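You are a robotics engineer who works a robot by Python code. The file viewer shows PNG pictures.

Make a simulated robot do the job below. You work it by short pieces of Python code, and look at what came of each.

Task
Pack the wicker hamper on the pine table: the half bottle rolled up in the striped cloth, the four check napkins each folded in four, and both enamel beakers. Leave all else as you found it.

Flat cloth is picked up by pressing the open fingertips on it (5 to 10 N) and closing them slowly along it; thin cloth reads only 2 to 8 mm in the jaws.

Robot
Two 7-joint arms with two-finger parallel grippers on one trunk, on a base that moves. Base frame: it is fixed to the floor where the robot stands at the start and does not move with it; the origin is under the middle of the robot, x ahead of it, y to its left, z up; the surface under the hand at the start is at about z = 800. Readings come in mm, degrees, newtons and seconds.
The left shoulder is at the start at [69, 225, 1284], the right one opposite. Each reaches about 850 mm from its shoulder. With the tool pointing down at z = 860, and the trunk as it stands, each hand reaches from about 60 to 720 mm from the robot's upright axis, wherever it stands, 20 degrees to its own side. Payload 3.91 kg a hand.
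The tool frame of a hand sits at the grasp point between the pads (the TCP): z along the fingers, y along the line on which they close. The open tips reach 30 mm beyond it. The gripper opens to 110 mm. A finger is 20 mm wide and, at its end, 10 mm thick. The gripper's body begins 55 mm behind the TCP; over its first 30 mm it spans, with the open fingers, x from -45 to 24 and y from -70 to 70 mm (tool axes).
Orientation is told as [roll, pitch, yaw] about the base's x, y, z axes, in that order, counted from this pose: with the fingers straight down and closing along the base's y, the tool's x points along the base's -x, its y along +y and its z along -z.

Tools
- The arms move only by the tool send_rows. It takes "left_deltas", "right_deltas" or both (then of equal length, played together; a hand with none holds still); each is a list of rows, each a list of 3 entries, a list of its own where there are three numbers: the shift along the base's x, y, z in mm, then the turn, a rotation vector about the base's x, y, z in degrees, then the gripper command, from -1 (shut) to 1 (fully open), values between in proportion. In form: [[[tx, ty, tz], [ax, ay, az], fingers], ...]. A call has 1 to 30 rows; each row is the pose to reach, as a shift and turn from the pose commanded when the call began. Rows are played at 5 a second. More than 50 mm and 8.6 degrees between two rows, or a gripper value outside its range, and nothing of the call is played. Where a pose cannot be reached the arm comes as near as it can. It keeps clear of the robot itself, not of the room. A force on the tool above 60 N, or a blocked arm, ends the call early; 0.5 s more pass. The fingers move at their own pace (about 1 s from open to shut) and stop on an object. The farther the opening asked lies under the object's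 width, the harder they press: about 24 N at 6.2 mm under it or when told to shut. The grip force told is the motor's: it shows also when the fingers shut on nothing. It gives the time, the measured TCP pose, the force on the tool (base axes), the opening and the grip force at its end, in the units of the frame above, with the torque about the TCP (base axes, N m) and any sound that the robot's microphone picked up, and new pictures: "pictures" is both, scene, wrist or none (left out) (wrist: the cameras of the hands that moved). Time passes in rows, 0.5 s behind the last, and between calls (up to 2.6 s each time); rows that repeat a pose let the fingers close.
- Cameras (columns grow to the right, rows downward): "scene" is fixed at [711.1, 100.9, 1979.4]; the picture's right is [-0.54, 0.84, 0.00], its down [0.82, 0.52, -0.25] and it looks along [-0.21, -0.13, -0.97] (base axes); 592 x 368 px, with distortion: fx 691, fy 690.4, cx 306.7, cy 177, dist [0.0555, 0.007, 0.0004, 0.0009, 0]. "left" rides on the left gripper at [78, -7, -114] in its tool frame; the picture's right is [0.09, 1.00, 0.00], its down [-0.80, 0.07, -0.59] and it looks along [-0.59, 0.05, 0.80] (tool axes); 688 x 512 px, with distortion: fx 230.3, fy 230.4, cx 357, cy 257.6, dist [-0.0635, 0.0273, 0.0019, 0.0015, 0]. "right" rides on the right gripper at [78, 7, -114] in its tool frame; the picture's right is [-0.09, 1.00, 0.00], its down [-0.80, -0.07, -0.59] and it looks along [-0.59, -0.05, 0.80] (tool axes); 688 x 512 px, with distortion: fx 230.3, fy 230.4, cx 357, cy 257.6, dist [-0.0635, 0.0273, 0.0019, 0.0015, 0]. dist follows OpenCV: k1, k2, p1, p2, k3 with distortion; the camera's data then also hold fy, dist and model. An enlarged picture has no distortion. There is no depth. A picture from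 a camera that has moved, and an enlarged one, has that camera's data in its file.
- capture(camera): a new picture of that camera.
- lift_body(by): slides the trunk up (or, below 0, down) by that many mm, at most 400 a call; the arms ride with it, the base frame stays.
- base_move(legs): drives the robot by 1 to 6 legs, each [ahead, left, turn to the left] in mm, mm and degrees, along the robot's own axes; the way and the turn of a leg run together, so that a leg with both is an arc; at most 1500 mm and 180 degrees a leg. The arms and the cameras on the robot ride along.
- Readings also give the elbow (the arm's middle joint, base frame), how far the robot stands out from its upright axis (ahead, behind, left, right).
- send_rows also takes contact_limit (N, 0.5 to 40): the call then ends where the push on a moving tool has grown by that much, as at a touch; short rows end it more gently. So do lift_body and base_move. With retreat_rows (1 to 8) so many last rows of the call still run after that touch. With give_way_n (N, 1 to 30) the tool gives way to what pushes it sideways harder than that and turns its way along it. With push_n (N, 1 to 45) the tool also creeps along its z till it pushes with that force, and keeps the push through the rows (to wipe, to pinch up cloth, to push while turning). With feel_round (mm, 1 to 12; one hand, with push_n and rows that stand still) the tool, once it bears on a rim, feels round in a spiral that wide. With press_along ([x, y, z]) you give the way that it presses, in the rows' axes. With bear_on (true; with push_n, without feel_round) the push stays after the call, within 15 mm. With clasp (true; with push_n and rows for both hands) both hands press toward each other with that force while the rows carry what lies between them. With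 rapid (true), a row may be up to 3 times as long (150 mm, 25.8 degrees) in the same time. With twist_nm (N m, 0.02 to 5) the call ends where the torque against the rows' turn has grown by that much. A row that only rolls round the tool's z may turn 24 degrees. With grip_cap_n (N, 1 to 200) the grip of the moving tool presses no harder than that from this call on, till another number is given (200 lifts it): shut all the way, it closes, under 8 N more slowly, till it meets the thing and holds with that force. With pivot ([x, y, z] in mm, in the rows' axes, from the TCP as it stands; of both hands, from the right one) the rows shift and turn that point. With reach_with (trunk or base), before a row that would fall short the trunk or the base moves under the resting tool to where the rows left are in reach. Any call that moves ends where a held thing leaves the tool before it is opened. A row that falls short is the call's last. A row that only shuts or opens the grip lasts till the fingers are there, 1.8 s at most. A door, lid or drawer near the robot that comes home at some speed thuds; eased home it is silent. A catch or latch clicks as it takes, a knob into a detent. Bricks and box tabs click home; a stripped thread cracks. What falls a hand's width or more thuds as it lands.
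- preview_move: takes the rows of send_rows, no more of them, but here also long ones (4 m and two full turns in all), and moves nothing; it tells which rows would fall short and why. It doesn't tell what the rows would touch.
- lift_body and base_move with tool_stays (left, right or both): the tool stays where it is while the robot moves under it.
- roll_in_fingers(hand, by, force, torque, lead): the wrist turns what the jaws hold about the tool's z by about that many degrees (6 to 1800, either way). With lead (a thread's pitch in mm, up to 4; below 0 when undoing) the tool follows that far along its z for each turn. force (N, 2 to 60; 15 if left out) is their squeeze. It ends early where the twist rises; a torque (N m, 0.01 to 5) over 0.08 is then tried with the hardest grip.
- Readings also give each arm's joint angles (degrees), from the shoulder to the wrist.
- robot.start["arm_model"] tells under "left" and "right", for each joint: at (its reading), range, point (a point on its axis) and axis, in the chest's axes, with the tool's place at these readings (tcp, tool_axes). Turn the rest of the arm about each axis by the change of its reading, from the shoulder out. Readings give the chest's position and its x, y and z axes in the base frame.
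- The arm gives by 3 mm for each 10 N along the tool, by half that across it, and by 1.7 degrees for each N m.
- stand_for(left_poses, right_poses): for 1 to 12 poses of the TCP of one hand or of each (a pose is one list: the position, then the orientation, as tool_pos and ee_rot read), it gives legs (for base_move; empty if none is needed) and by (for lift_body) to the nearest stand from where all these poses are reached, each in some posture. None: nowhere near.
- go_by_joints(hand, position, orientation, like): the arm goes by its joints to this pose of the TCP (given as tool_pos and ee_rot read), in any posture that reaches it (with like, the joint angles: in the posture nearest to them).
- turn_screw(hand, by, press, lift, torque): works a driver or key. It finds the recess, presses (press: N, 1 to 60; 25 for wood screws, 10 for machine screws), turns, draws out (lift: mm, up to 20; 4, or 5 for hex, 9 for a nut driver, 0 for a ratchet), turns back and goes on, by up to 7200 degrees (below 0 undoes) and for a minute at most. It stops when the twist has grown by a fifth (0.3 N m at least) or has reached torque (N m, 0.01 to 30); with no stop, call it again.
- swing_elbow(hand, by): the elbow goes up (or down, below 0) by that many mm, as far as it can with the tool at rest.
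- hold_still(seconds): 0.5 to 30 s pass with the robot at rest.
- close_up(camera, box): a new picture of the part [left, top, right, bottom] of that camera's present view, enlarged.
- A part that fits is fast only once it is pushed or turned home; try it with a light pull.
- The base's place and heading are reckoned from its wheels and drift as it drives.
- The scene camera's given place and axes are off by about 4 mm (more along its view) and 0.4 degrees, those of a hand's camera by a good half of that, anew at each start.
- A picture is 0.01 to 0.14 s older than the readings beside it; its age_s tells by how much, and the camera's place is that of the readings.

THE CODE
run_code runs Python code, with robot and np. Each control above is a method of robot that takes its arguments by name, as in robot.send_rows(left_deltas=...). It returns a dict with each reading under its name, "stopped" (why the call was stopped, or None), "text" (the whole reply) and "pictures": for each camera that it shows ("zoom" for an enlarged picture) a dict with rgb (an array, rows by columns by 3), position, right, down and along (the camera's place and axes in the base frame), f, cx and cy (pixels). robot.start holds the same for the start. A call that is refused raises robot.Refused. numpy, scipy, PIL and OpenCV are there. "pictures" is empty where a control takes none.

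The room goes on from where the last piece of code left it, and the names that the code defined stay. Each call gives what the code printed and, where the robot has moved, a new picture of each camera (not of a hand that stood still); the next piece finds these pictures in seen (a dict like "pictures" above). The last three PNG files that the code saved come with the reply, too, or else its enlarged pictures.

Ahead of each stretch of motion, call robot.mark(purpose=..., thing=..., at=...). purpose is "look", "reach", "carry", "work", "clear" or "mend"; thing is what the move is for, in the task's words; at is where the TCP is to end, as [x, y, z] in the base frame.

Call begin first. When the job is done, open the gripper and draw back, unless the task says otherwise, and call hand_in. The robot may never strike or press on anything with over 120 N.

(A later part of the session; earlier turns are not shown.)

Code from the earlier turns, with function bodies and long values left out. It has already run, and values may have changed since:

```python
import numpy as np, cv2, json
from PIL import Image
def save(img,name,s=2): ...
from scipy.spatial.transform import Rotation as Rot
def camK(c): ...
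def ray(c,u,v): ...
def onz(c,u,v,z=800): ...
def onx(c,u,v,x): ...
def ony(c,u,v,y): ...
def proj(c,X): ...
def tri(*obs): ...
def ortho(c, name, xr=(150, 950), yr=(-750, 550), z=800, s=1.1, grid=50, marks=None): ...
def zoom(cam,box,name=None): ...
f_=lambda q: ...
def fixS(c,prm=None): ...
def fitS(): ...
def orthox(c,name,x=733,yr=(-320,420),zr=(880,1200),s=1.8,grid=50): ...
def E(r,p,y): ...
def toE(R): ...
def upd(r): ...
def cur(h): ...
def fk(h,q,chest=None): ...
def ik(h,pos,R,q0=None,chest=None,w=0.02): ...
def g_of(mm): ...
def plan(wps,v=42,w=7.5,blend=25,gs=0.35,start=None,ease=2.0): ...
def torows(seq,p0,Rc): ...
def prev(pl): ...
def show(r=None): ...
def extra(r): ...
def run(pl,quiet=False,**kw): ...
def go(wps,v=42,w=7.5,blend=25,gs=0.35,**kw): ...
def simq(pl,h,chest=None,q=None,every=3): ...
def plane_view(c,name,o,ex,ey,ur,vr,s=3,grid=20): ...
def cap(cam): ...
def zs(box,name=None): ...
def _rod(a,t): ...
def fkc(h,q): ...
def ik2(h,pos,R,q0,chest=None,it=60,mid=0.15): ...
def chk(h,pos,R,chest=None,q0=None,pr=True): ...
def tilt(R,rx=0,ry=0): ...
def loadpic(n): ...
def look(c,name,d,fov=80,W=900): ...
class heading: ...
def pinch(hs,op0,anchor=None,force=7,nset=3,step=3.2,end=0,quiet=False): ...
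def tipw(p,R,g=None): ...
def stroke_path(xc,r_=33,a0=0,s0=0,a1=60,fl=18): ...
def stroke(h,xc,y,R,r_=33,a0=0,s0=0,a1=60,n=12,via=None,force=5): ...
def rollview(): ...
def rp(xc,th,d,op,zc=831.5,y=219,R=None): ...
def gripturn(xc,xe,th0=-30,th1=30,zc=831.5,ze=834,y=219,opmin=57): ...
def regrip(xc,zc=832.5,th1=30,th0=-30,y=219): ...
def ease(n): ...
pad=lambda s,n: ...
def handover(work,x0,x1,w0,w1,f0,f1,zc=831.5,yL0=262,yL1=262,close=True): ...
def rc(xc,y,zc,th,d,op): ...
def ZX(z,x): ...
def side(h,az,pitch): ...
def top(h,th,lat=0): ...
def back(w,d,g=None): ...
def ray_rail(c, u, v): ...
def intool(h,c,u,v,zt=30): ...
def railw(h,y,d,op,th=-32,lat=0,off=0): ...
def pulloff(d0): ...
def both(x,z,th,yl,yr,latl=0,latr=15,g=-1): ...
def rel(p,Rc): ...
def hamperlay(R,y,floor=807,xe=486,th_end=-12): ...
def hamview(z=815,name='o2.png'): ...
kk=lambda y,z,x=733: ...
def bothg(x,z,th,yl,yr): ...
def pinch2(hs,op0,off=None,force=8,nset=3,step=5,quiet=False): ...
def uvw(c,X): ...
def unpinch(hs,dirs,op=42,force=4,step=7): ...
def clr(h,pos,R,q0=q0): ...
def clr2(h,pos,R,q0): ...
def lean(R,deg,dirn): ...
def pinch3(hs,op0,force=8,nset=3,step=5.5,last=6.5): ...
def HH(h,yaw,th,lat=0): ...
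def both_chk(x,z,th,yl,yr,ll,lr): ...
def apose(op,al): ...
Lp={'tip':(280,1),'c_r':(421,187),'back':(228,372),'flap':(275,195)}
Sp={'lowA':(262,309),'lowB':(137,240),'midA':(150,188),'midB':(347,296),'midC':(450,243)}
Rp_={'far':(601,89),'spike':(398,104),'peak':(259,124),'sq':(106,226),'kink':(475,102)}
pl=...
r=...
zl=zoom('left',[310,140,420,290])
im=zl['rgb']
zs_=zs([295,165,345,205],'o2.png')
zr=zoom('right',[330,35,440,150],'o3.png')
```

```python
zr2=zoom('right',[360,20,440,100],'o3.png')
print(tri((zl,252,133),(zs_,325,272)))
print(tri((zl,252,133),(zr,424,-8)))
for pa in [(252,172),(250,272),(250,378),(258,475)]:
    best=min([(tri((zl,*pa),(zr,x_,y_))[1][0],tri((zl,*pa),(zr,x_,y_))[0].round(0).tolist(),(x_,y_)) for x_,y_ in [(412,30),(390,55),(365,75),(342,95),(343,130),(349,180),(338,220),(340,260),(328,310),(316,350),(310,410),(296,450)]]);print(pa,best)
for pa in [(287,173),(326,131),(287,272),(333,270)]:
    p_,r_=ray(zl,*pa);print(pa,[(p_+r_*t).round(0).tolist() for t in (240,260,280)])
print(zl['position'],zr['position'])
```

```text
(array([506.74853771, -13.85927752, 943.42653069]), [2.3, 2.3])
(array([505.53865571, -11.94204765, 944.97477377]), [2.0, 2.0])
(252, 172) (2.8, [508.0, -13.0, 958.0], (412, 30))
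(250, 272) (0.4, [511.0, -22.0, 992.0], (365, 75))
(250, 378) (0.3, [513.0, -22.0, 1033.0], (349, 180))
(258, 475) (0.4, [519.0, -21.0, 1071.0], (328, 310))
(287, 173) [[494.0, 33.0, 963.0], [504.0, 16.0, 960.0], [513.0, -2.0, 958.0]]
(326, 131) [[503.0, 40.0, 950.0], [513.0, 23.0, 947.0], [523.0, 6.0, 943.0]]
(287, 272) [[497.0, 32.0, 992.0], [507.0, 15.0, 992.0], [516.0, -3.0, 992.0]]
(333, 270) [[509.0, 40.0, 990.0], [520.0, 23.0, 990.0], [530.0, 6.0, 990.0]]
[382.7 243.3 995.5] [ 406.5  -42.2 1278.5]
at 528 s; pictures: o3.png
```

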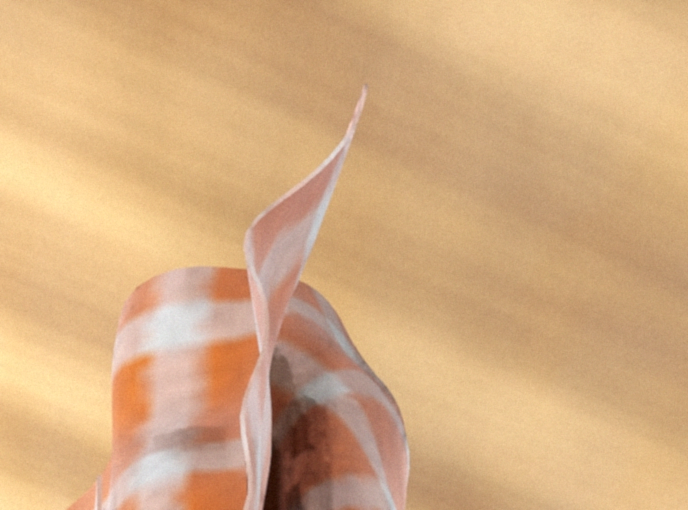

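```python
RLa=Rot.from_euler('z',70,degrees=True)*HH('left',-90,0,65);dL=RLa.as_matrix()[:,2];print(dL)
tg=np.array([527,-17,957.])
robot.mark(purpose='reach',thing='orange check napkin, second corner',at=(tg-30*dL).tolist())
pl=plan({'left':[tipw(tg-58*dL,RLa,g_of(38)),tipw(tg,RLa,g_of(38))]},v=22,w=7,blend=8)
r=prev(pl);q=simq(pl,'left')
if 'every row' in r['text']:
    r=run(pl)
    zl=zoom('left',[260,140,450,300]);im=zl['rgb'];Image.fromarray((255*(im/255.)**0.6).astype(np.uint8)).save('o1.png')
    zr=zoom('right',[320,10,470,150],'o3.png')
```

```text
[ 0.85165074 -0.30997552 -0.42261826]
every row is in reach
0 [ 455.  118. 1009.] [ 60.  63. -88. 116. -15.   3.  62.] 0.0 0.0 elbow [ 137.  509. 1217.]
3 [ 454.   68. 1002.] [ 52.  54. -89. 122.  -0. -26.  63.] 0.0 0.0 elbow [ 158.  485. 1177.]
6 [453.  17. 995.] [ 46.  36. -96. 119.  31. -51.  46.] 0.0 0.0 elbow [ 198.  419. 1117.]
9 [494.  -5. 973.] [ 46.  28. -94. 108.  29. -51.  50.] 0.0 0.0 elbow [ 216.  384. 1102.]
10 [501.  -8. 970.] [ 46.  27. -93. 106.  27. -50.  50.] 0.0 0.0 elbow [ 218.  380. 1100.]
  >> left joints allow a turn about the tool's z of: [330.0, -180.0]
  >> stops so far: 1
L [500.8, -8.4, 970.1] [0.3, -64.6, -20.7] F [-2.0, 0.1, 2.0] op 38.7 gf 0.2 q [45, 28, -92, 107, 27, -50, 50]
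R [526.0, -20.9, 1212.5] [-11.3, -25.7, 24.2] F [0.2, 1.0, -2.9] op 2.1 gf 12.4 q [136, 24, -113, 108, -74, 10, 157]
t 531.0 chest [4.7, 0.4, 1293.7] base [1.0, -0.4, 7.8]
at 531 s; pictures: scene, left, o1.png, o3.png
```

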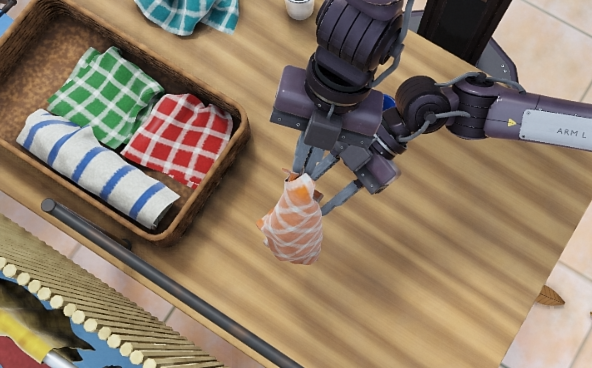

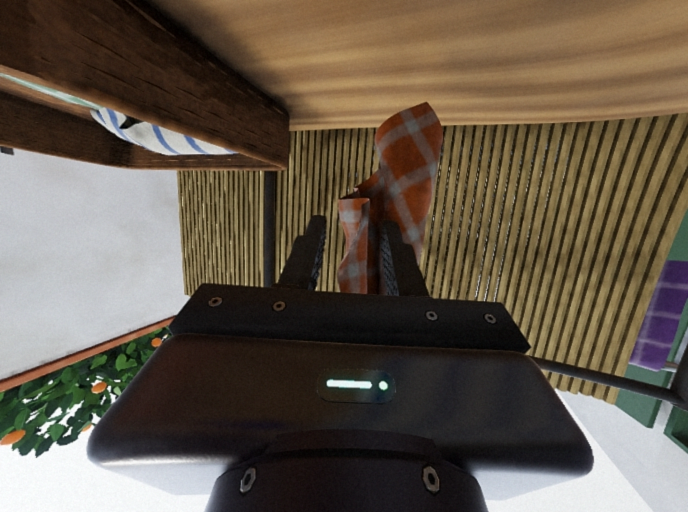

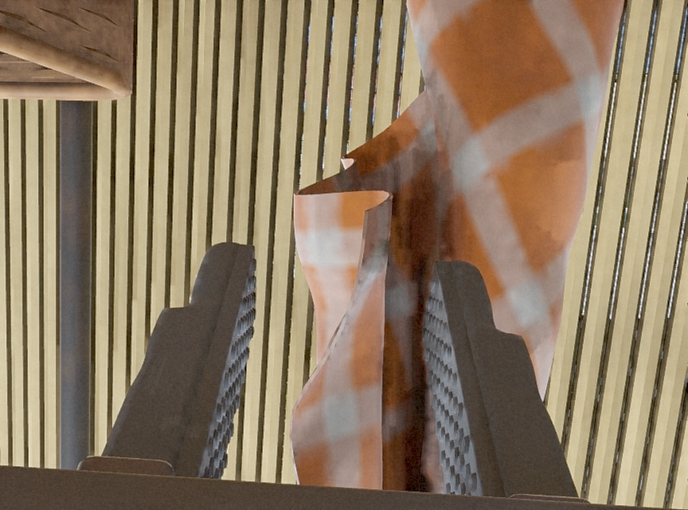

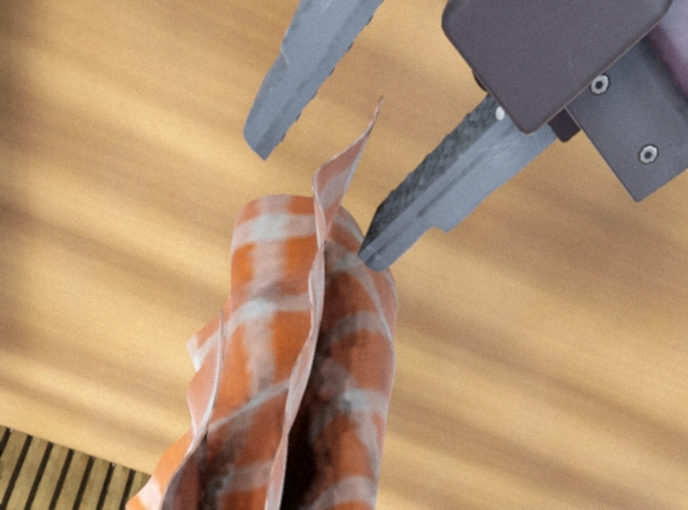

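```python
p0,Rc=cur('left')
r=run({'left':[(p0,Rc,g_of(20)),(p0,Rc,-1),(p0,Rc,-1)]})
robot.mark(purpose='mend',thing='orange check napkin, spread it between both hands',at=[530,150,1100])
WL=[tipw([505,55,985],Rot.from_euler('z',35,degrees=True)*HH('left',-90,0,55),-1),tipw([530,135,1050],HH('left',-85,-10,30),-1)]
WR=[tipw([540,-35,1170],tilt(E(0,0,20),0,-25),-1),tipw([540,-60,1130],tilt(E(0,0,15),0,-22),-1)]
pl=plan({'left':WL,'right':WR},v=20,w=7,blend=12)
r=prev(pl)
if 'every row' in r['text']:
    r=run(pl,contact_limit=12)
    zs([260,120,440,300],'o2.png');zr=zoom('right',[230,40,560,300],'o3.png')
```

```text
>> left_mean force: [-1.79, 1.18, 2.4]
  >> right_mean force: [0.23, 1.0, -2.9]
  >> left joints allow a turn about the tool's z of: [330.0, -180.0]
  >> stops so far: 1
L [501.1, -7.8, 970.0] [-0.6, -64.9, -19.9] F [-1.9, 1.0, 1.8] op 1.8 gf 24.0 q [45, 28, -92, 107, 27, -50, 50]
R [526.2, -20.8, 1212.4] [-11.3, -25.7, 24.2] F [0.2, 1.0, -2.9] op 2.1 gf 12.6 q [136, 24, -113, 108, -74, 10, 157]
t 532.3 chest [4.7, 0.5, 1293.7] base [1.1, -0.4, 7.8]
every row is in reach
  >> left joints allow a turn about the tool's z of: [250.0, -130.0]
  >> right joints allow a turn about the tool's z of: [10.0, -340.0]
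  >> stops so far: 1
L [525.2, 150.1, 1075.8] [9.2, -30.3, -90.4] F [0.1, -1.8, -2.0] op 1.8 gf 23.7 q [85, 42, -81, 94, -68, 12, 48]
R [528.9, -60.1, 1157.5] [-6.0, -21.4, 16.2] F [2.0, 1.6, -1.7] op 2.1 gf 12.1 q [130, 32, -117, 111, -71, 8, 159]
t 540.9 chest [5.6, 0.9, 1293.2] base [1.1, -0.4, 7.8]
at 541 s; pictures: scene, right, left, o2.png, o3.png
```

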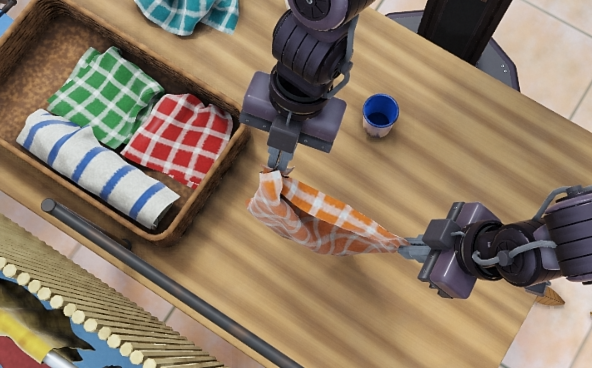

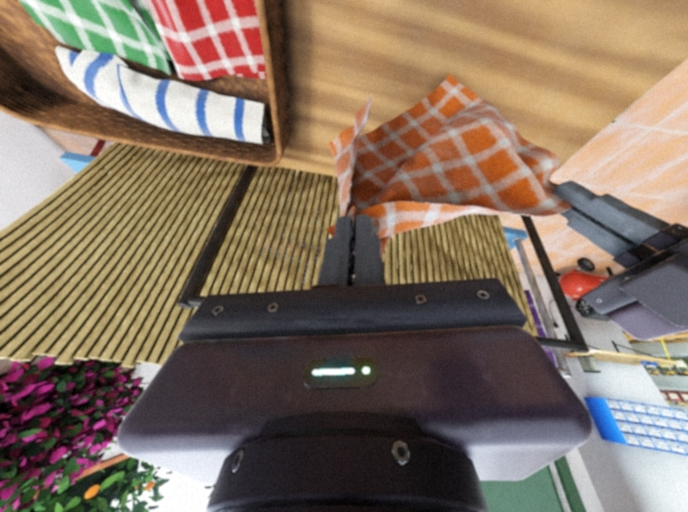

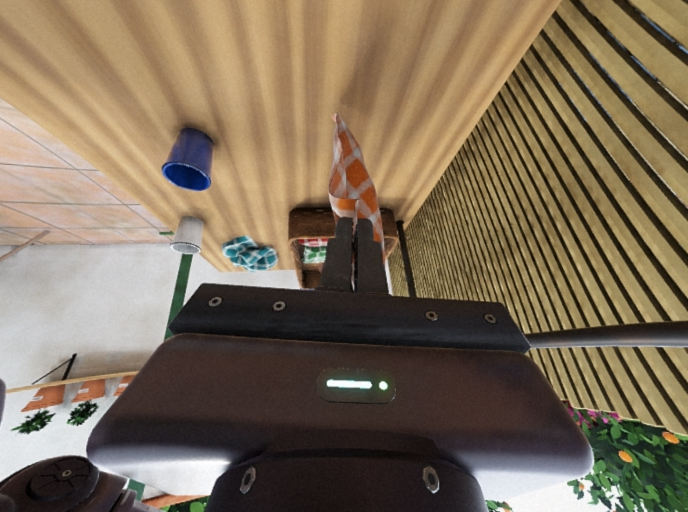

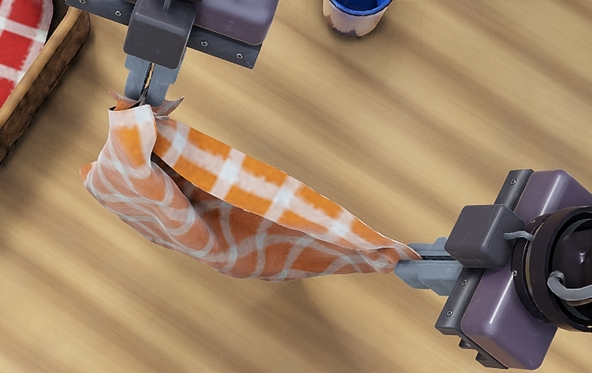

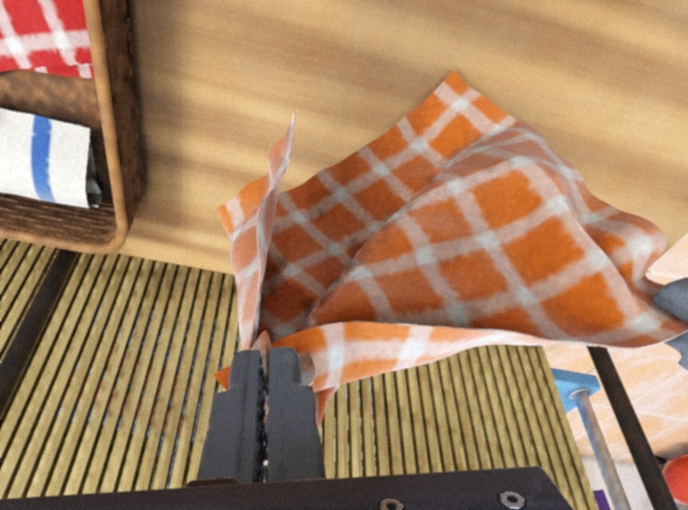

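```python
robot.mark(purpose='mend',thing='orange check napkin, hang from the left hand and free the caught edge',at=[540,-70,1000])
RRa=HH('right',90,0,58)
WL=[tipw([540,125,1130],HH('left',-90,-20,15),-1),tipw([548,75,1195],HH('left',-90,-28,8),-1),(None,None,None),(None,None,None)]
WR=[tipw([540,-55,1040],HH('right',55,-8,30),-1),tipw([540,5,965],RRa,-1),tipw([540,5,965],RRa,g_of(30)),tipw([540,-50,995],RRa,g_of(40))]
pl=plan({'left':WL,'right':WR},v=22,w=8,blend=8,gs=0.14)
r=prev(pl);q=simq(pl,'right')
if 'every row' in r['text']:
    r=run(pl)
    robot.capture(camera='scene')
    def gam(z,name): Image.fromarray((255*(z['rgb']/255.)**0.65).astype(np.uint8)).save(name)
    zs_=zs([290,170,440,310],'o2.png');zr=zoom('right',[230,20,490,300]);gam(zr,'o3.png');zl=zoom('left',[230,80,470,290]);gam(zl,'o1.png')
```

```text
every row is in reach
0 [ 529.  -61. 1151.] [ 129.   34. -118.  111.  -69.    7.  155.] 0.0 0.0 elbow [ 327. -333. 1451.]
3 [ 533.  -65. 1109.] [ 124.   46. -122.  113.  -53.    7.  128.] 0.0 0.0 elbow [ 316. -387. 1409.]
6 [ 536.  -68. 1065.] [ 117.   51. -126.  107.  -39.   18.  101.] 0.0 0.0 elbow [ 314. -408. 1374.]
9 [ 538.  -42. 1018.] [ 105.   52. -128.  102.  -19.   23.   81.] 0.0 0.0 elbow [ 322. -412. 1331.]
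12 [540. -20. 981.] [  93.   48. -127.   92.   -3.   33.   68.] 0.0 0.0 elbow [ 340. -395. 1293.]
15 [540. -21. 981.] [  93.   48. -127.   92.   -3.   33.   68.] 0.0 0.0 elbow [ 339. -395. 1293.]
18 [ 540.  -67. 1007.] [  99.   56. -130.   95.   -7.   37.   65.] 0.0 0.0 elbow [ 314. -423. 1309.]
19 [ 540.  -75. 1011.] [ 100.   57. -130.   95.   -7.   38.   65.] 0.0 0.0 elbow [ 309. -428. 1311.]
  >> left joints allow a turn about the tool's z of: [260.0, -100.0]
  >> right joints allow a turn about the tool's z of: [120.0, -240.0]
  >> stops so far: 1
L [534.8, 77.8, 1220.9] [27.9, -7.2, -93.8] F [-1.2, 1.5, -1.1] op 1.8 gf 24.1 q [122, 23, -99, 99, -71, 7, 69]
R [540.0, -75.0, 1011.0] [0.4, -58.2, 89.7] F [-1.4, 2.2, 0.8] op 41.1 gf 0.1 q [98, 58, -126, 96, -11, 38, 63]
t 547.4 chest [5.5, -0.8, 1294.0] base [1.1, -0.4, 7.8]
at 548 s; pictures: scene, right, left, o2.png, o3.png, o1.png
```

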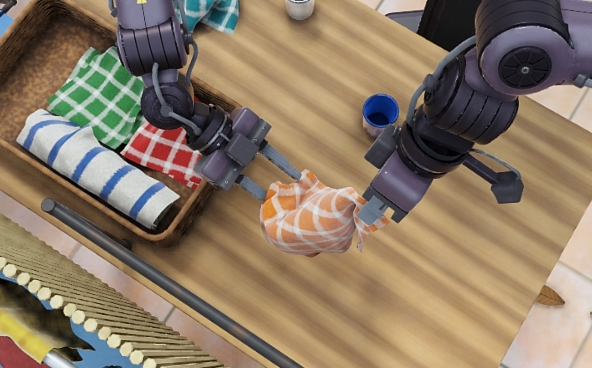

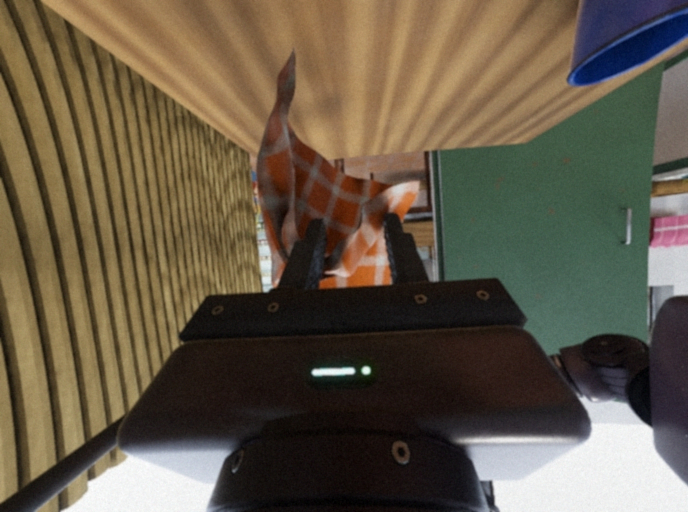

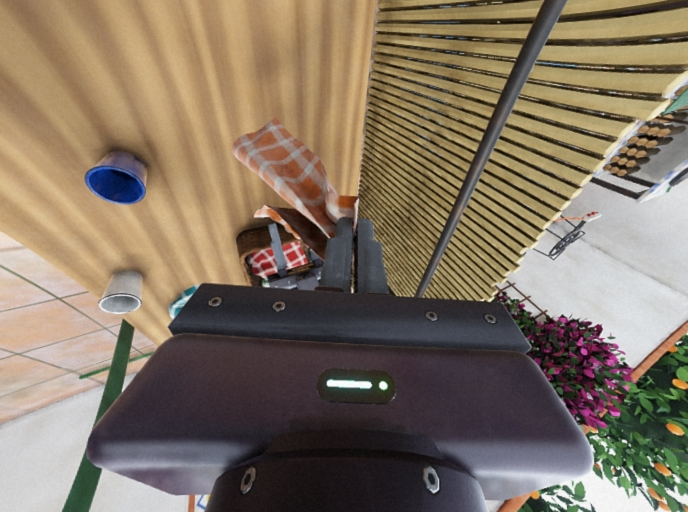

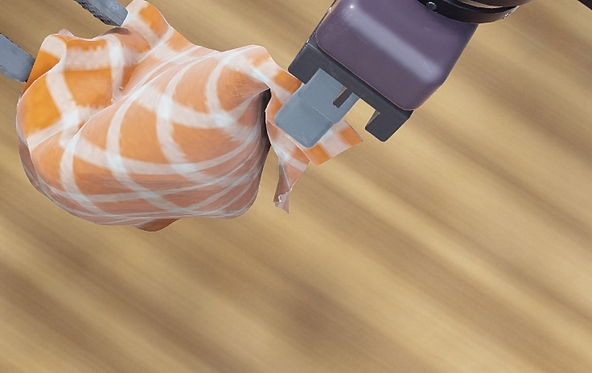

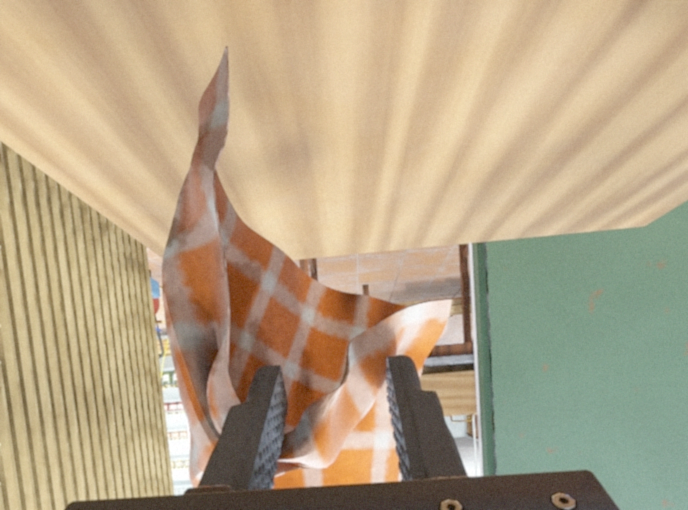

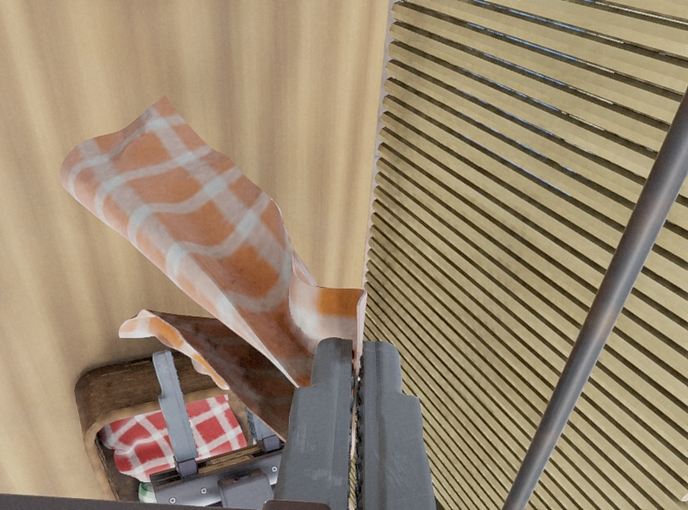

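```python
z1=zoom('right',[265,190,385,295]);gam(z1,'o1.png')
z2=zs([235,155,335,260],'o2.png');z3=zoom('left',[240,190,350,280]);gam(z3,'o3.png')
```

```text
at 548 s; pictures: o1.png, o2.png, o3.png
```

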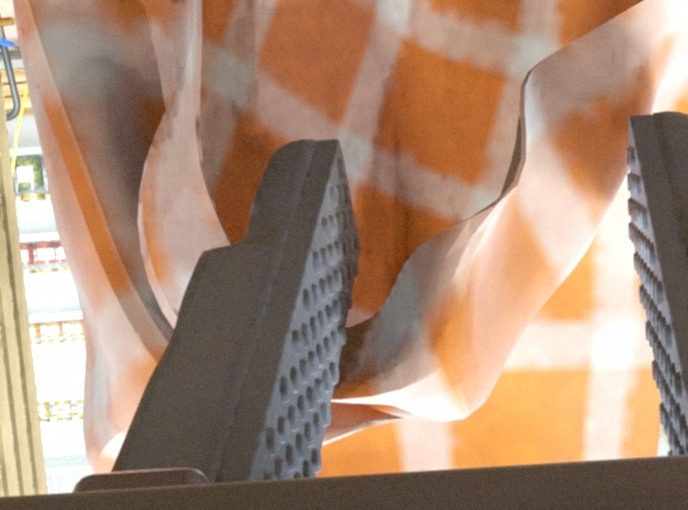

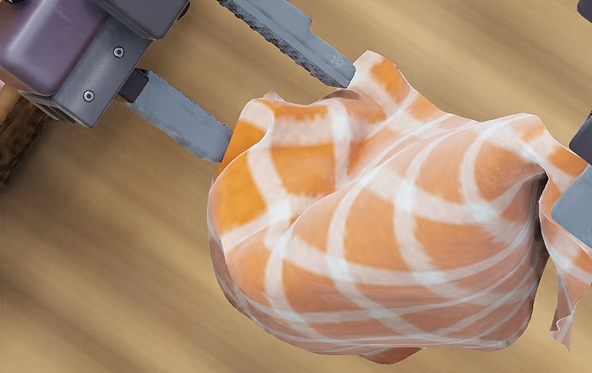

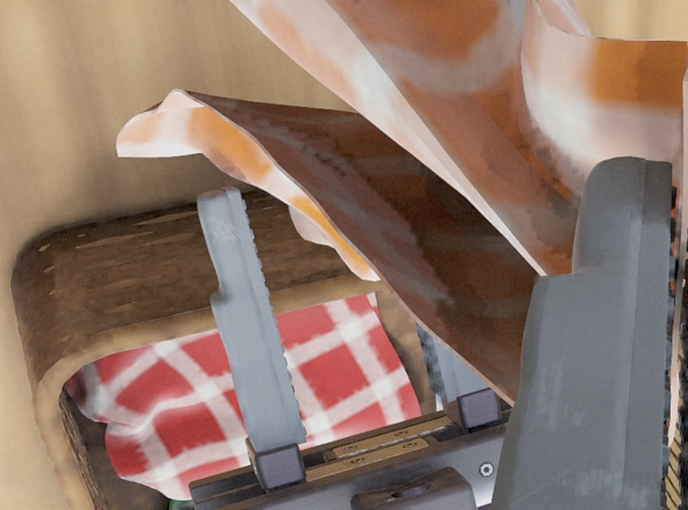

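```python
r=go({'right':[tipw([535,-85,975],HH('right',90,0,62),g_of(40))]},v=18)
robot.capture(camera='scene')
zs_=zs([260,150,440,310],'o2.png');zr=zoom('right',[230,20,490,300]);gam(zr,'o3.png');zl=zoom('left',[210,80,450,290]);gam(zl,'o1.png')
```

```text
>> right joints allow a turn about the tool's z of: [130.0, -240.0]
  >> stops so far: 1
L [534.4, 78.5, 1221.2] [27.9, -7.2, -93.8] F [-1.5, 1.8, -2.5] op 1.8 gf 23.9 q [122, 24, -99, 99, -71, 7, 69]
R [534.5, -111.3, 989.6] [-0.2, -61.6, 90.2] F [-1.0, 2.0, 0.5] op 38.1 gf 0.1 q [91, 62, -124, 93, -10, 43, 57]
t 549.6 chest [5.4, -0.9, 1293.8] base [1.1, -0.4, 7.8]
at 550 s; pictures: scene, right, o2.png, o3.png, o1.png
```

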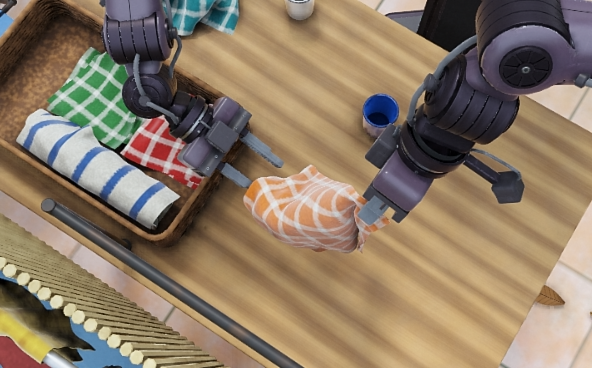

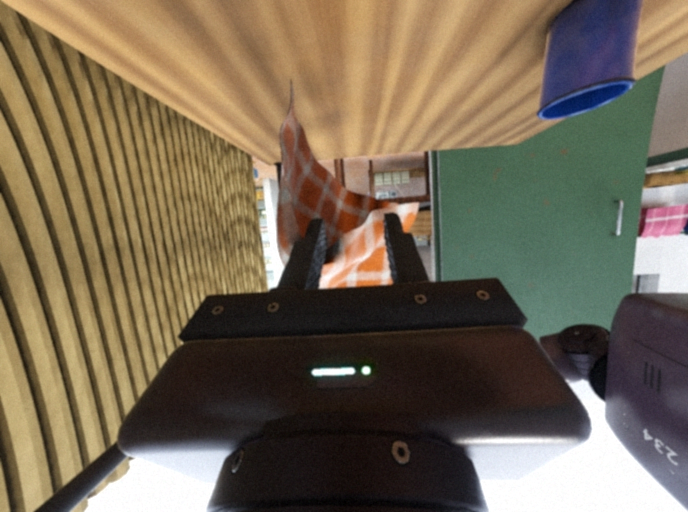

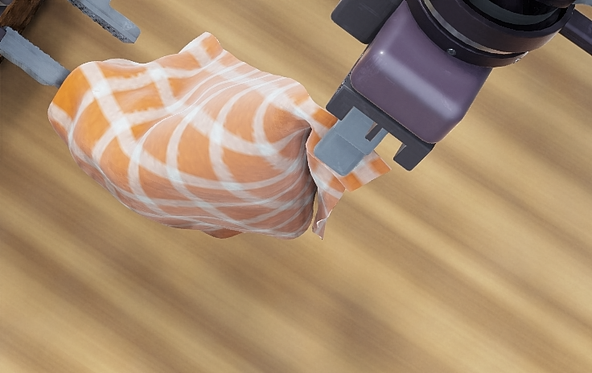

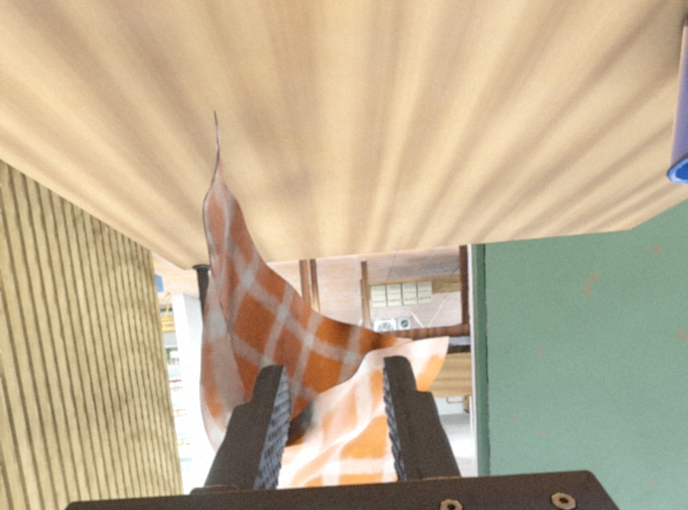

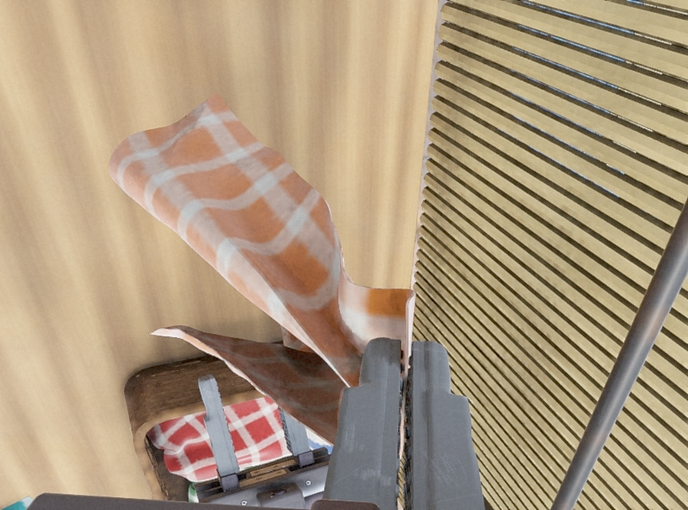

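```python
z2=zs([215,150,285,210],'o2.png');z1=zoom('right',[262,200,362,295]);gam(z1,'o1.png');z3=zoom('left',[280,210,340,275]);gam(z3,'o3.png')
p,Rc=cur('right');M=Rc.as_matrix();print(M.round(2));print([ (p+M@np.array([0,s*25,30])).round(0) for s in (-1,1)])
print(proj(z2,np.array([p+M@np.array([0,s*25,30]) for s in (-1,1)])))
```

```text
[[ 0.   -1.    0.  ]
 [-0.48 -0.    0.88]
 [-0.88 -0.   -0.48]]
[array([560., -85., 975.]), array([510., -85., 975.])]
[[386.10006242 260.64919076]
 [499.82262756  92.11937383]]
at 551 s; pictures: o2.png, o1.png, o3.png
```

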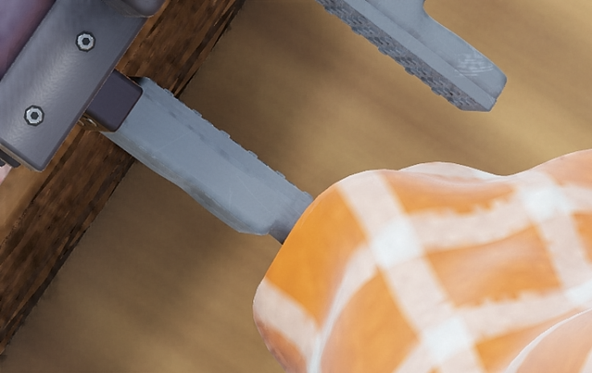

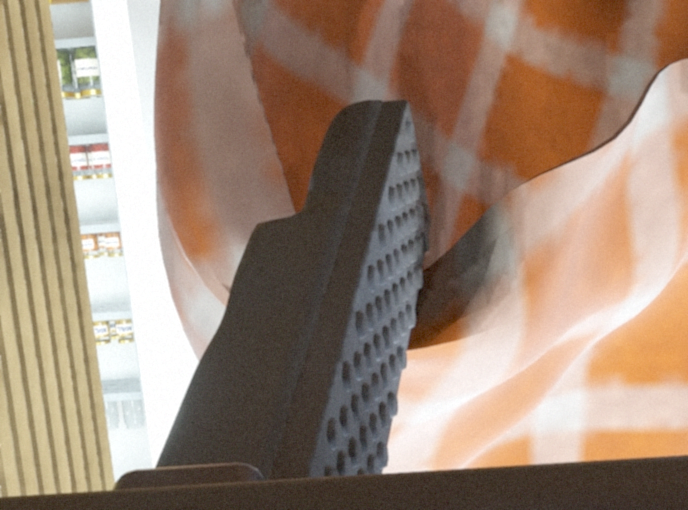

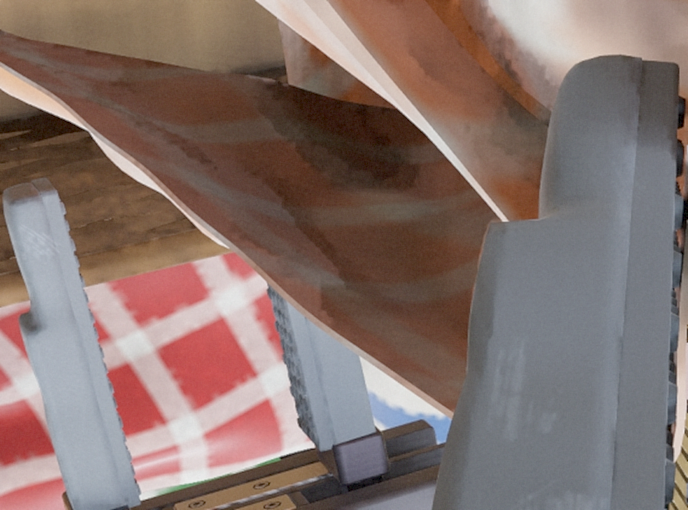

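```python
pl=plan({'left':[tipw([552,140,1240],HH('left',-90,-34,8),-1)],'right':[tipw([532,-88,968],HH('right',90,0,52),g_of(40))]},v=16)
r=prev(pl)
if 'every row' in r['text']:
    r=run(pl)
    robot.capture(camera='scene')
    zs_=zs([290,170,490,340],'o2.png');zr=zoom('right',[230,80,490,300]);gam(zr,'o3.png');zl=zoom('left',[210,80,450,290]);gam(zl,'o1.png')
```

```text
every row is in reach
  >> left joints allow a turn about the tool's z of: [250.0, -110.0]
  >> right joints allow a turn about the tool's z of: [130.0, -230.0]
  >> stops so far: 1
L [535.6, 144.4, 1264.3] [34.5, -6.3, -94.3] F [-1.1, 1.4, -1.0] op 1.8 gf 23.8 q [126, 35, -98, 105, -72, 4, 63]
R [531.9, -112.1, 986.3] [0.2, -52.3, 89.8] F [-0.5, 2.2, 1.2] op 41.1 gf 0.1 q [95, 62, -122, 96, -22, 36, 54]
t 552.6 chest [5.3, -0.6, 1294.9] base [1.1, -0.4, 7.8]
at 553 s; pictures: scene, right, left, o2.png, o3.png, o1.png
```

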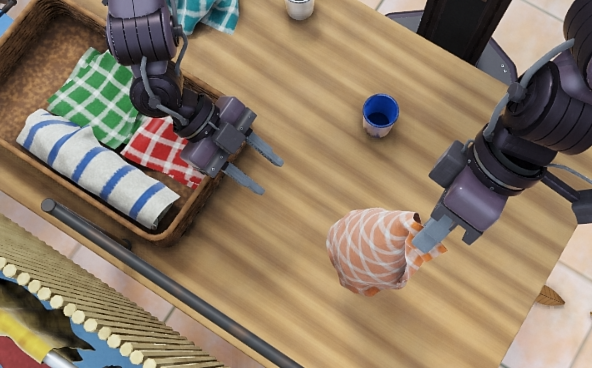

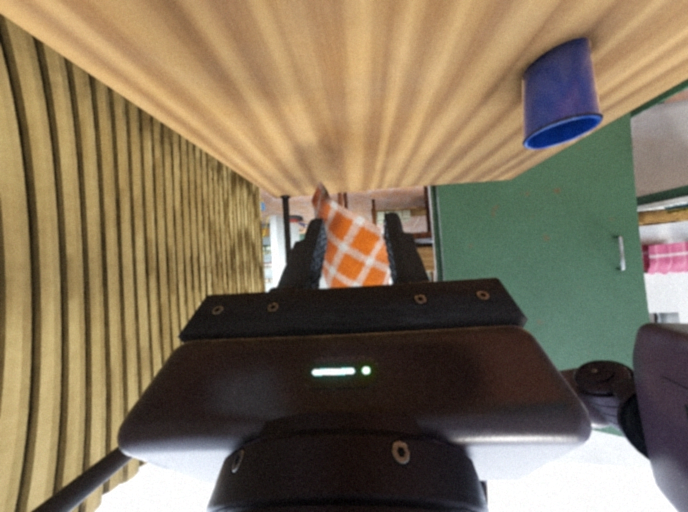

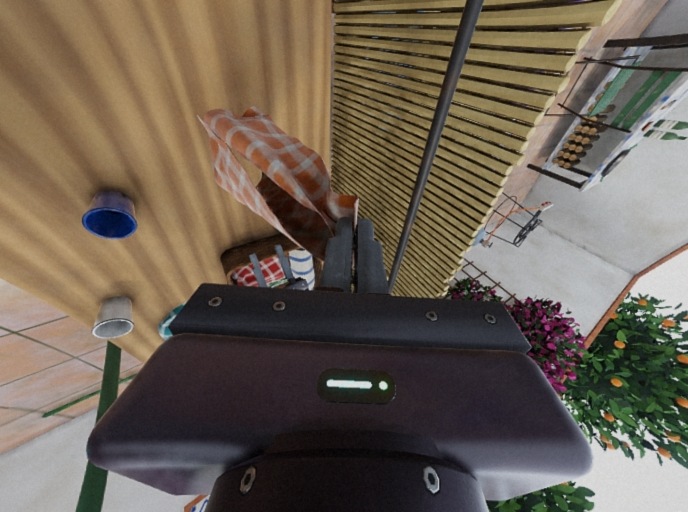

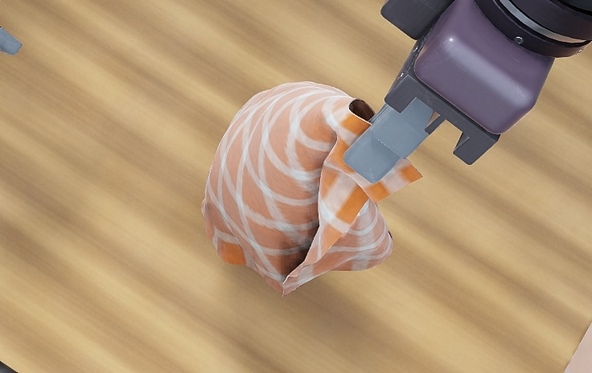

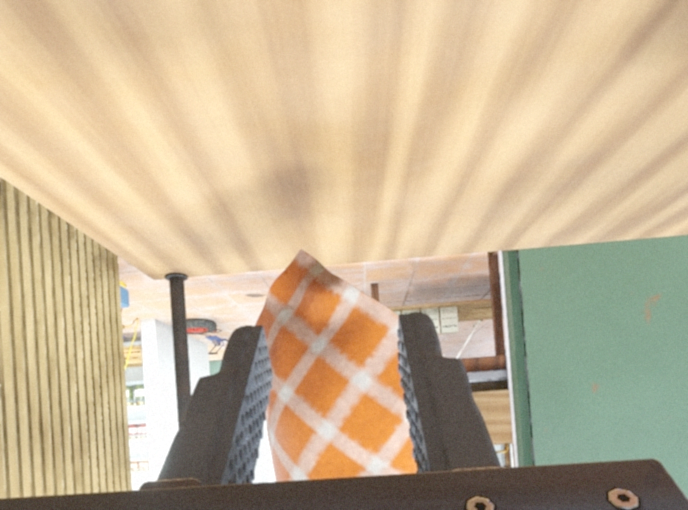

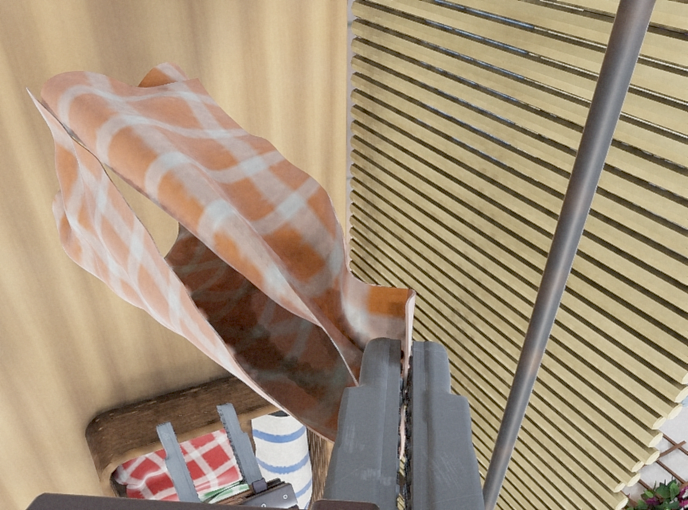

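```python
zl2=zoom('left',[180,85,300,255]);gam(zl2,'o1.png')
tipL=cur('left')[0]+30*cur('left')[1].as_matrix()[:,2];print(tipL,zl['position'])
for nm,pa in [('C2?',(28,88)),('kink',(55,200)),('edge',(110,165)),('C3?',(198,78)),('fold',(50,78)),('low',(165,63))]:
    p_,r_=ray(zl,*pa);print(nm,[((p_+r_*t).round(0).tolist(),round(np.linalg.norm(p_+r_*t-tipL))) for t in (330,370,410,450)])
print(tri((zl,198,78),(zs_,285,293)),tri((zl,50,78),(zs_,392,245)),tri((zr,301,250),(zl,165,63)))
zr2=zoom('right',[300,170,420,295]);gam(zr2,'o3.png');z2=zs([320,195,460,305],'o2.png')
```

```text
[ 552.34093552  140.42053672 1239.72552238] [ 471.5  236.5 1345.8]
C2? [([488.0, 166.0, 1024.0], 227), ([490.0, 157.0, 985.0], 263), ([492.0, 148.0, 946.0], 300), ([494.0, 140.0, 907.0], 338)]
kink [([482.0, 122.0, 1037.0], 216), ([484.0, 108.0, 999.0], 252), ([485.0, 94.0, 962.0], 290), ([486.0, 80.0, 924.0], 328)]
edge [([511.0, 134.0, 1034.0], 210), ([515.0, 122.0, 997.0], 246), ([520.0, 110.0, 959.0], 284), ([525.0, 97.0, 921.0], 323)]
C3? [([560.0, 170.0, 1035.0], 207), ([571.0, 161.0, 997.0], 244), ([581.0, 153.0, 960.0], 282), ([592.0, 145.0, 922.0], 320)]
fold [([498.0, 169.0, 1024.0], 225), ([501.0, 161.0, 985.0], 261), ([504.0, 153.0, 946.0], 298), ([507.0, 144.0, 907.0], 336)]
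low [([547.0, 175.0, 1030.0], 212), ([556.0, 168.0, 992.0], 249), ([565.0, 160.0, 954.0], 287), ([574.0, 153.0, 916.0], 325)]
(array([594.25846243, 149.78238055, 923.93397238]), [5.0, 5.0]) (array([520.05265801, 177.34856122, 984.42641034]), [25.2, 25.2]) (array([575.62634124, 142.58239748, 860.18882166]), [11.6, 11.6])
at 557 s; pictures: o1.png, o3.png, o2.png
```

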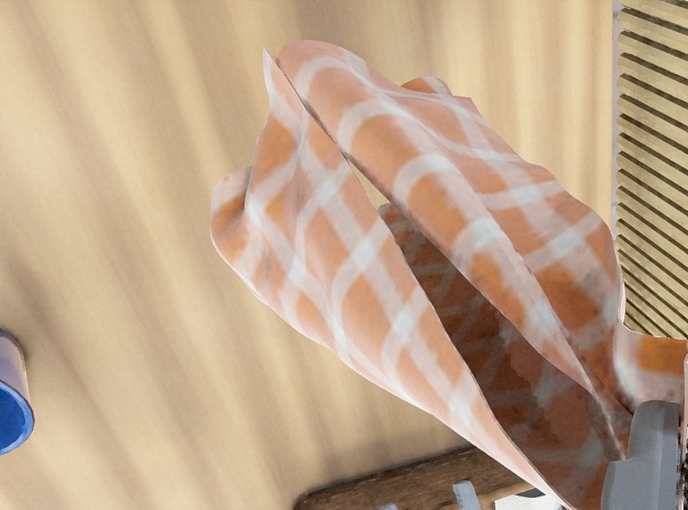

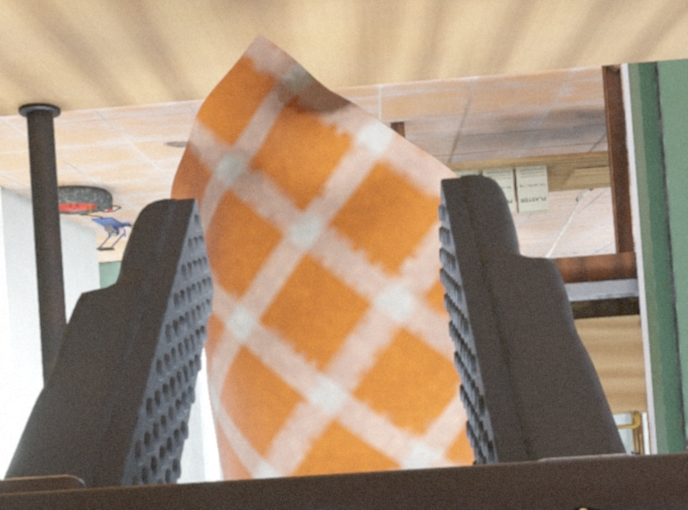

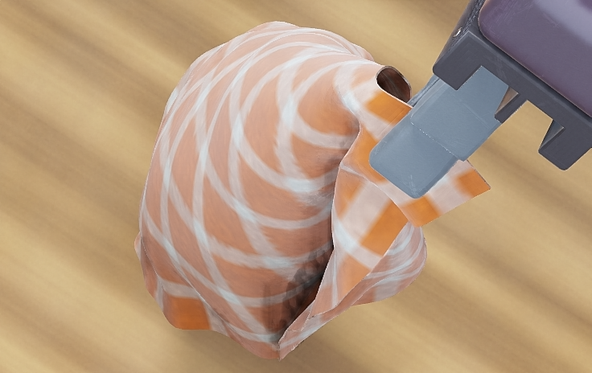

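```python
robot.mark(purpose='mend',thing='orange check napkin, turn the next corner to the right hand',at=[545,160,1243])
WL=[tipw([552,140,1236],HH('left',-135,-30,16),-1),tipw([552,140,1232],HH('left',-180,-26,24),-1),tipw([552,140,1226],HH('left',-225,-20,32),-1),tipw([552,140,1220],HH('left',-270,-14,40),-1)]
pl=plan({'left':WL},v=20,w=8,blend=4)
r=prev(pl);q=simq(pl,'left',every=5)
if 'every row' in r['text']:
    r=run(pl)
    robot.capture(camera='scene')
    zs_=zs([290,170,490,340],'o2.png');zr=zoom('right',[270,130,450,300]);gam(zr,'o3.png');zl=zoom('left',[210,80,450,290]);gam(zl,'o1.png')
```

```text
every row is in reach
0 [ 536.  145. 1264.] [126.  35. -98. 104. -71.   5.  59.] 0.0 0.0 elbow [ 228.  417. 1441.]
5 [ 537.  148. 1261.] [ 127.   38. -102.  102.  -64.   13.   18.] 0.0 0.0 elbow [ 216.  430. 1439.]
10 [ 539.  151. 1258.] [ 128.   41. -107.  101.  -57.   21.  -23.] 0.0 0.0 elbow [ 206.  440. 1437.]
15 [ 542.  155. 1252.] [ 129.   42. -113.   98.  -49.   31.  -62.] 0.0 0.0 elbow [ 201.  443. 1437.]
20 [ 545.  158. 1246.] [ 130.   42. -120.   94.  -39.   41. -100.] 0.0 0.0 elbow [ 201.  443. 1438.]
23 [ 546.  159. 1242.] [ 130.   40. -123.   92.  -35.   46. -117.] 0.0 0.0 elbow [ 204.  438. 1441.]
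  >> left joints allow a turn about the tool's z of: [70.0, -310.0]
  >> stops so far: 1
L [546.6, 160.1, 1242.0] [-18.0, 38.3, 78.5] F [0.5, -1.0, 1.1] op 1.8 gf 23.2 q [131, 41, -123, 93, -35, 46, -117]
R [531.9, -111.4, 986.8] [0.1, -52.4, 89.9] F [-0.3, 2.8, 1.2] op 41.1 gf 0.0 q [95, 62, -122, 96, -22, 36, 55]
t 562.8 chest [5.4, 0.2, 1293.9] base [1.1, -0.4, 7.8]
at 564 s; pictures: scene, left, o2.png, o3.png, o1.png
```

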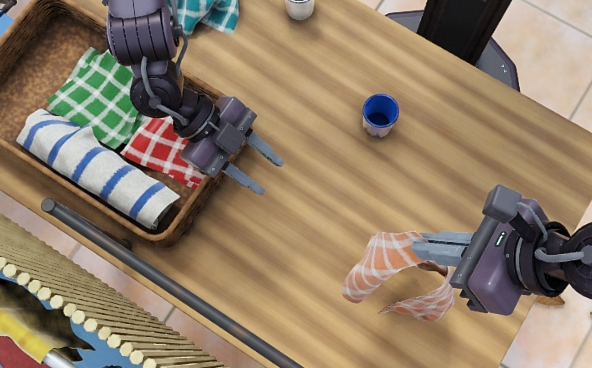

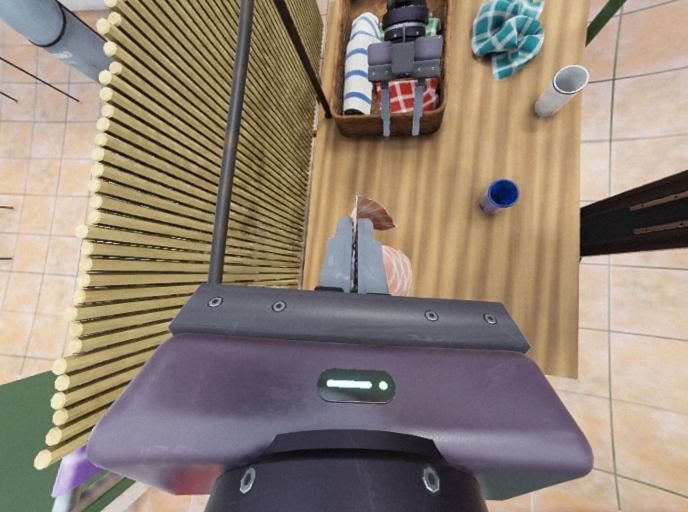

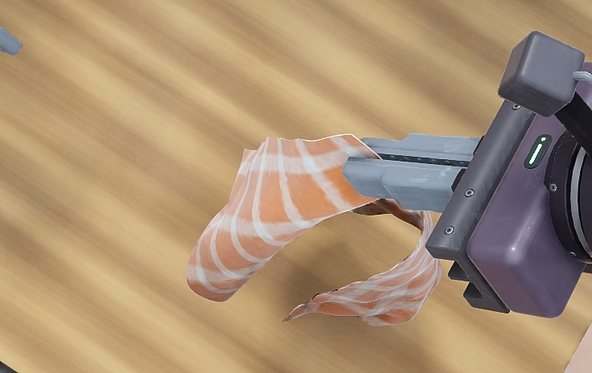

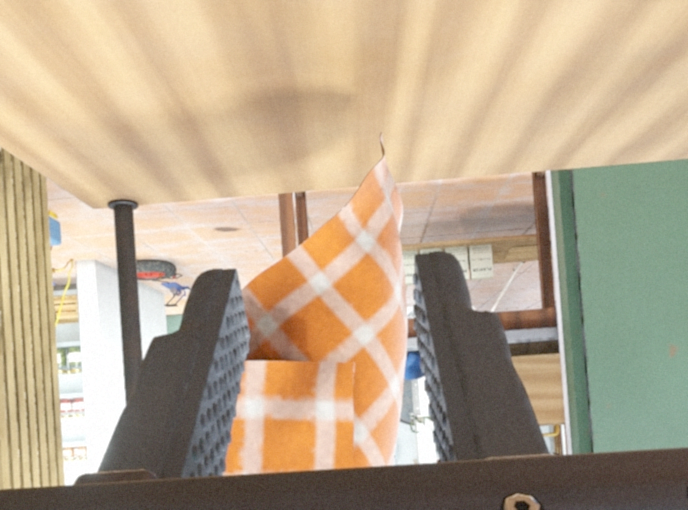

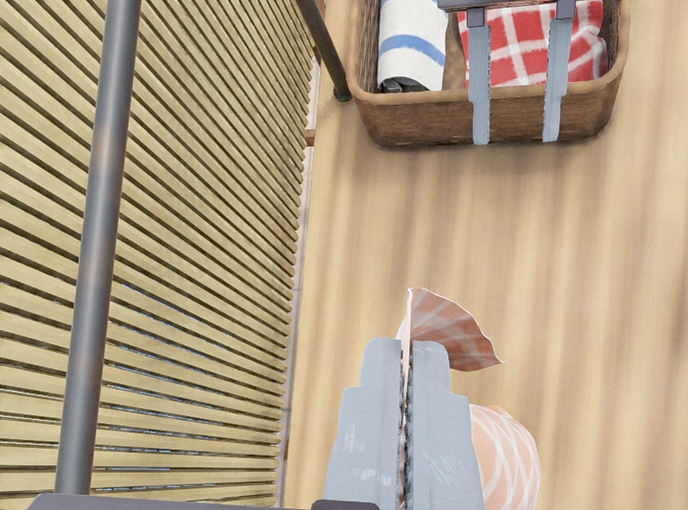

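```python
print('C3',tri((zr,354,361),(zs_,245,149)),tri((zr,354,361),(zl,507,362)),tri((zl,507,362),(zs_,245,149)))
print('C1',tri((zr,381,132),(zl,500,405)))
for pa in [(357,408),(357,450)]:
    best=min([(tri((zr,*pa),(zl,x_,y_))[1][0],tri((zr,*pa),(zl,x_,y_))[0].round(0).tolist(),(x_,y_)) for x_,y_ in [(497,355),(493,345),(488,338),(480,327),(472,316),(460,307),(445,298)]]);print(pa,best)
for pa in [(328,362),(290,361),(252,361)]:
    best=min([(tri((zr,*pa),(zl,x_,y_))[1][0],tri((zr,*pa),(zl,x_,y_))[0].round(0).tolist(),(x_,y_)) for x_,y_ in [(495,365),(490,367),(480,370),(470,371),(460,371),(452,370)]]);print(pa,best)
ortho(zs_,'o2.png',xr=(480,680),yr=(40,240),s=4,grid=20,z=985)
```

```text
C3 (array([533.87500241,  79.64010617, 976.22887336]), [2.3, 2.3]) (array([530.04141074,  92.08114531, 975.8850465 ]), [1.9, 1.9]) (array([528.04864265,  79.92735264, 922.57417115]), [1.9, 1.9])
C1 (array([521.97357046, 109.23269739, 854.04702051]), [13.0, 13.0])
(357, 408) (1.4, [533.0, 92.0, 1000.0], (497, 355))
(357, 450) (0.1, [534.0, 97.0, 1021.0], (497, 355))
(328, 362) (1.2, [547.0, 99.0, 975.0], (480, 370))
(290, 361) (1.1, [564.0, 100.0, 973.0], (460, 371))
(252, 361) (7.7, [577.0, 97.0, 971.0], (452, 370))
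at 564 s; pictures: o2.png
```

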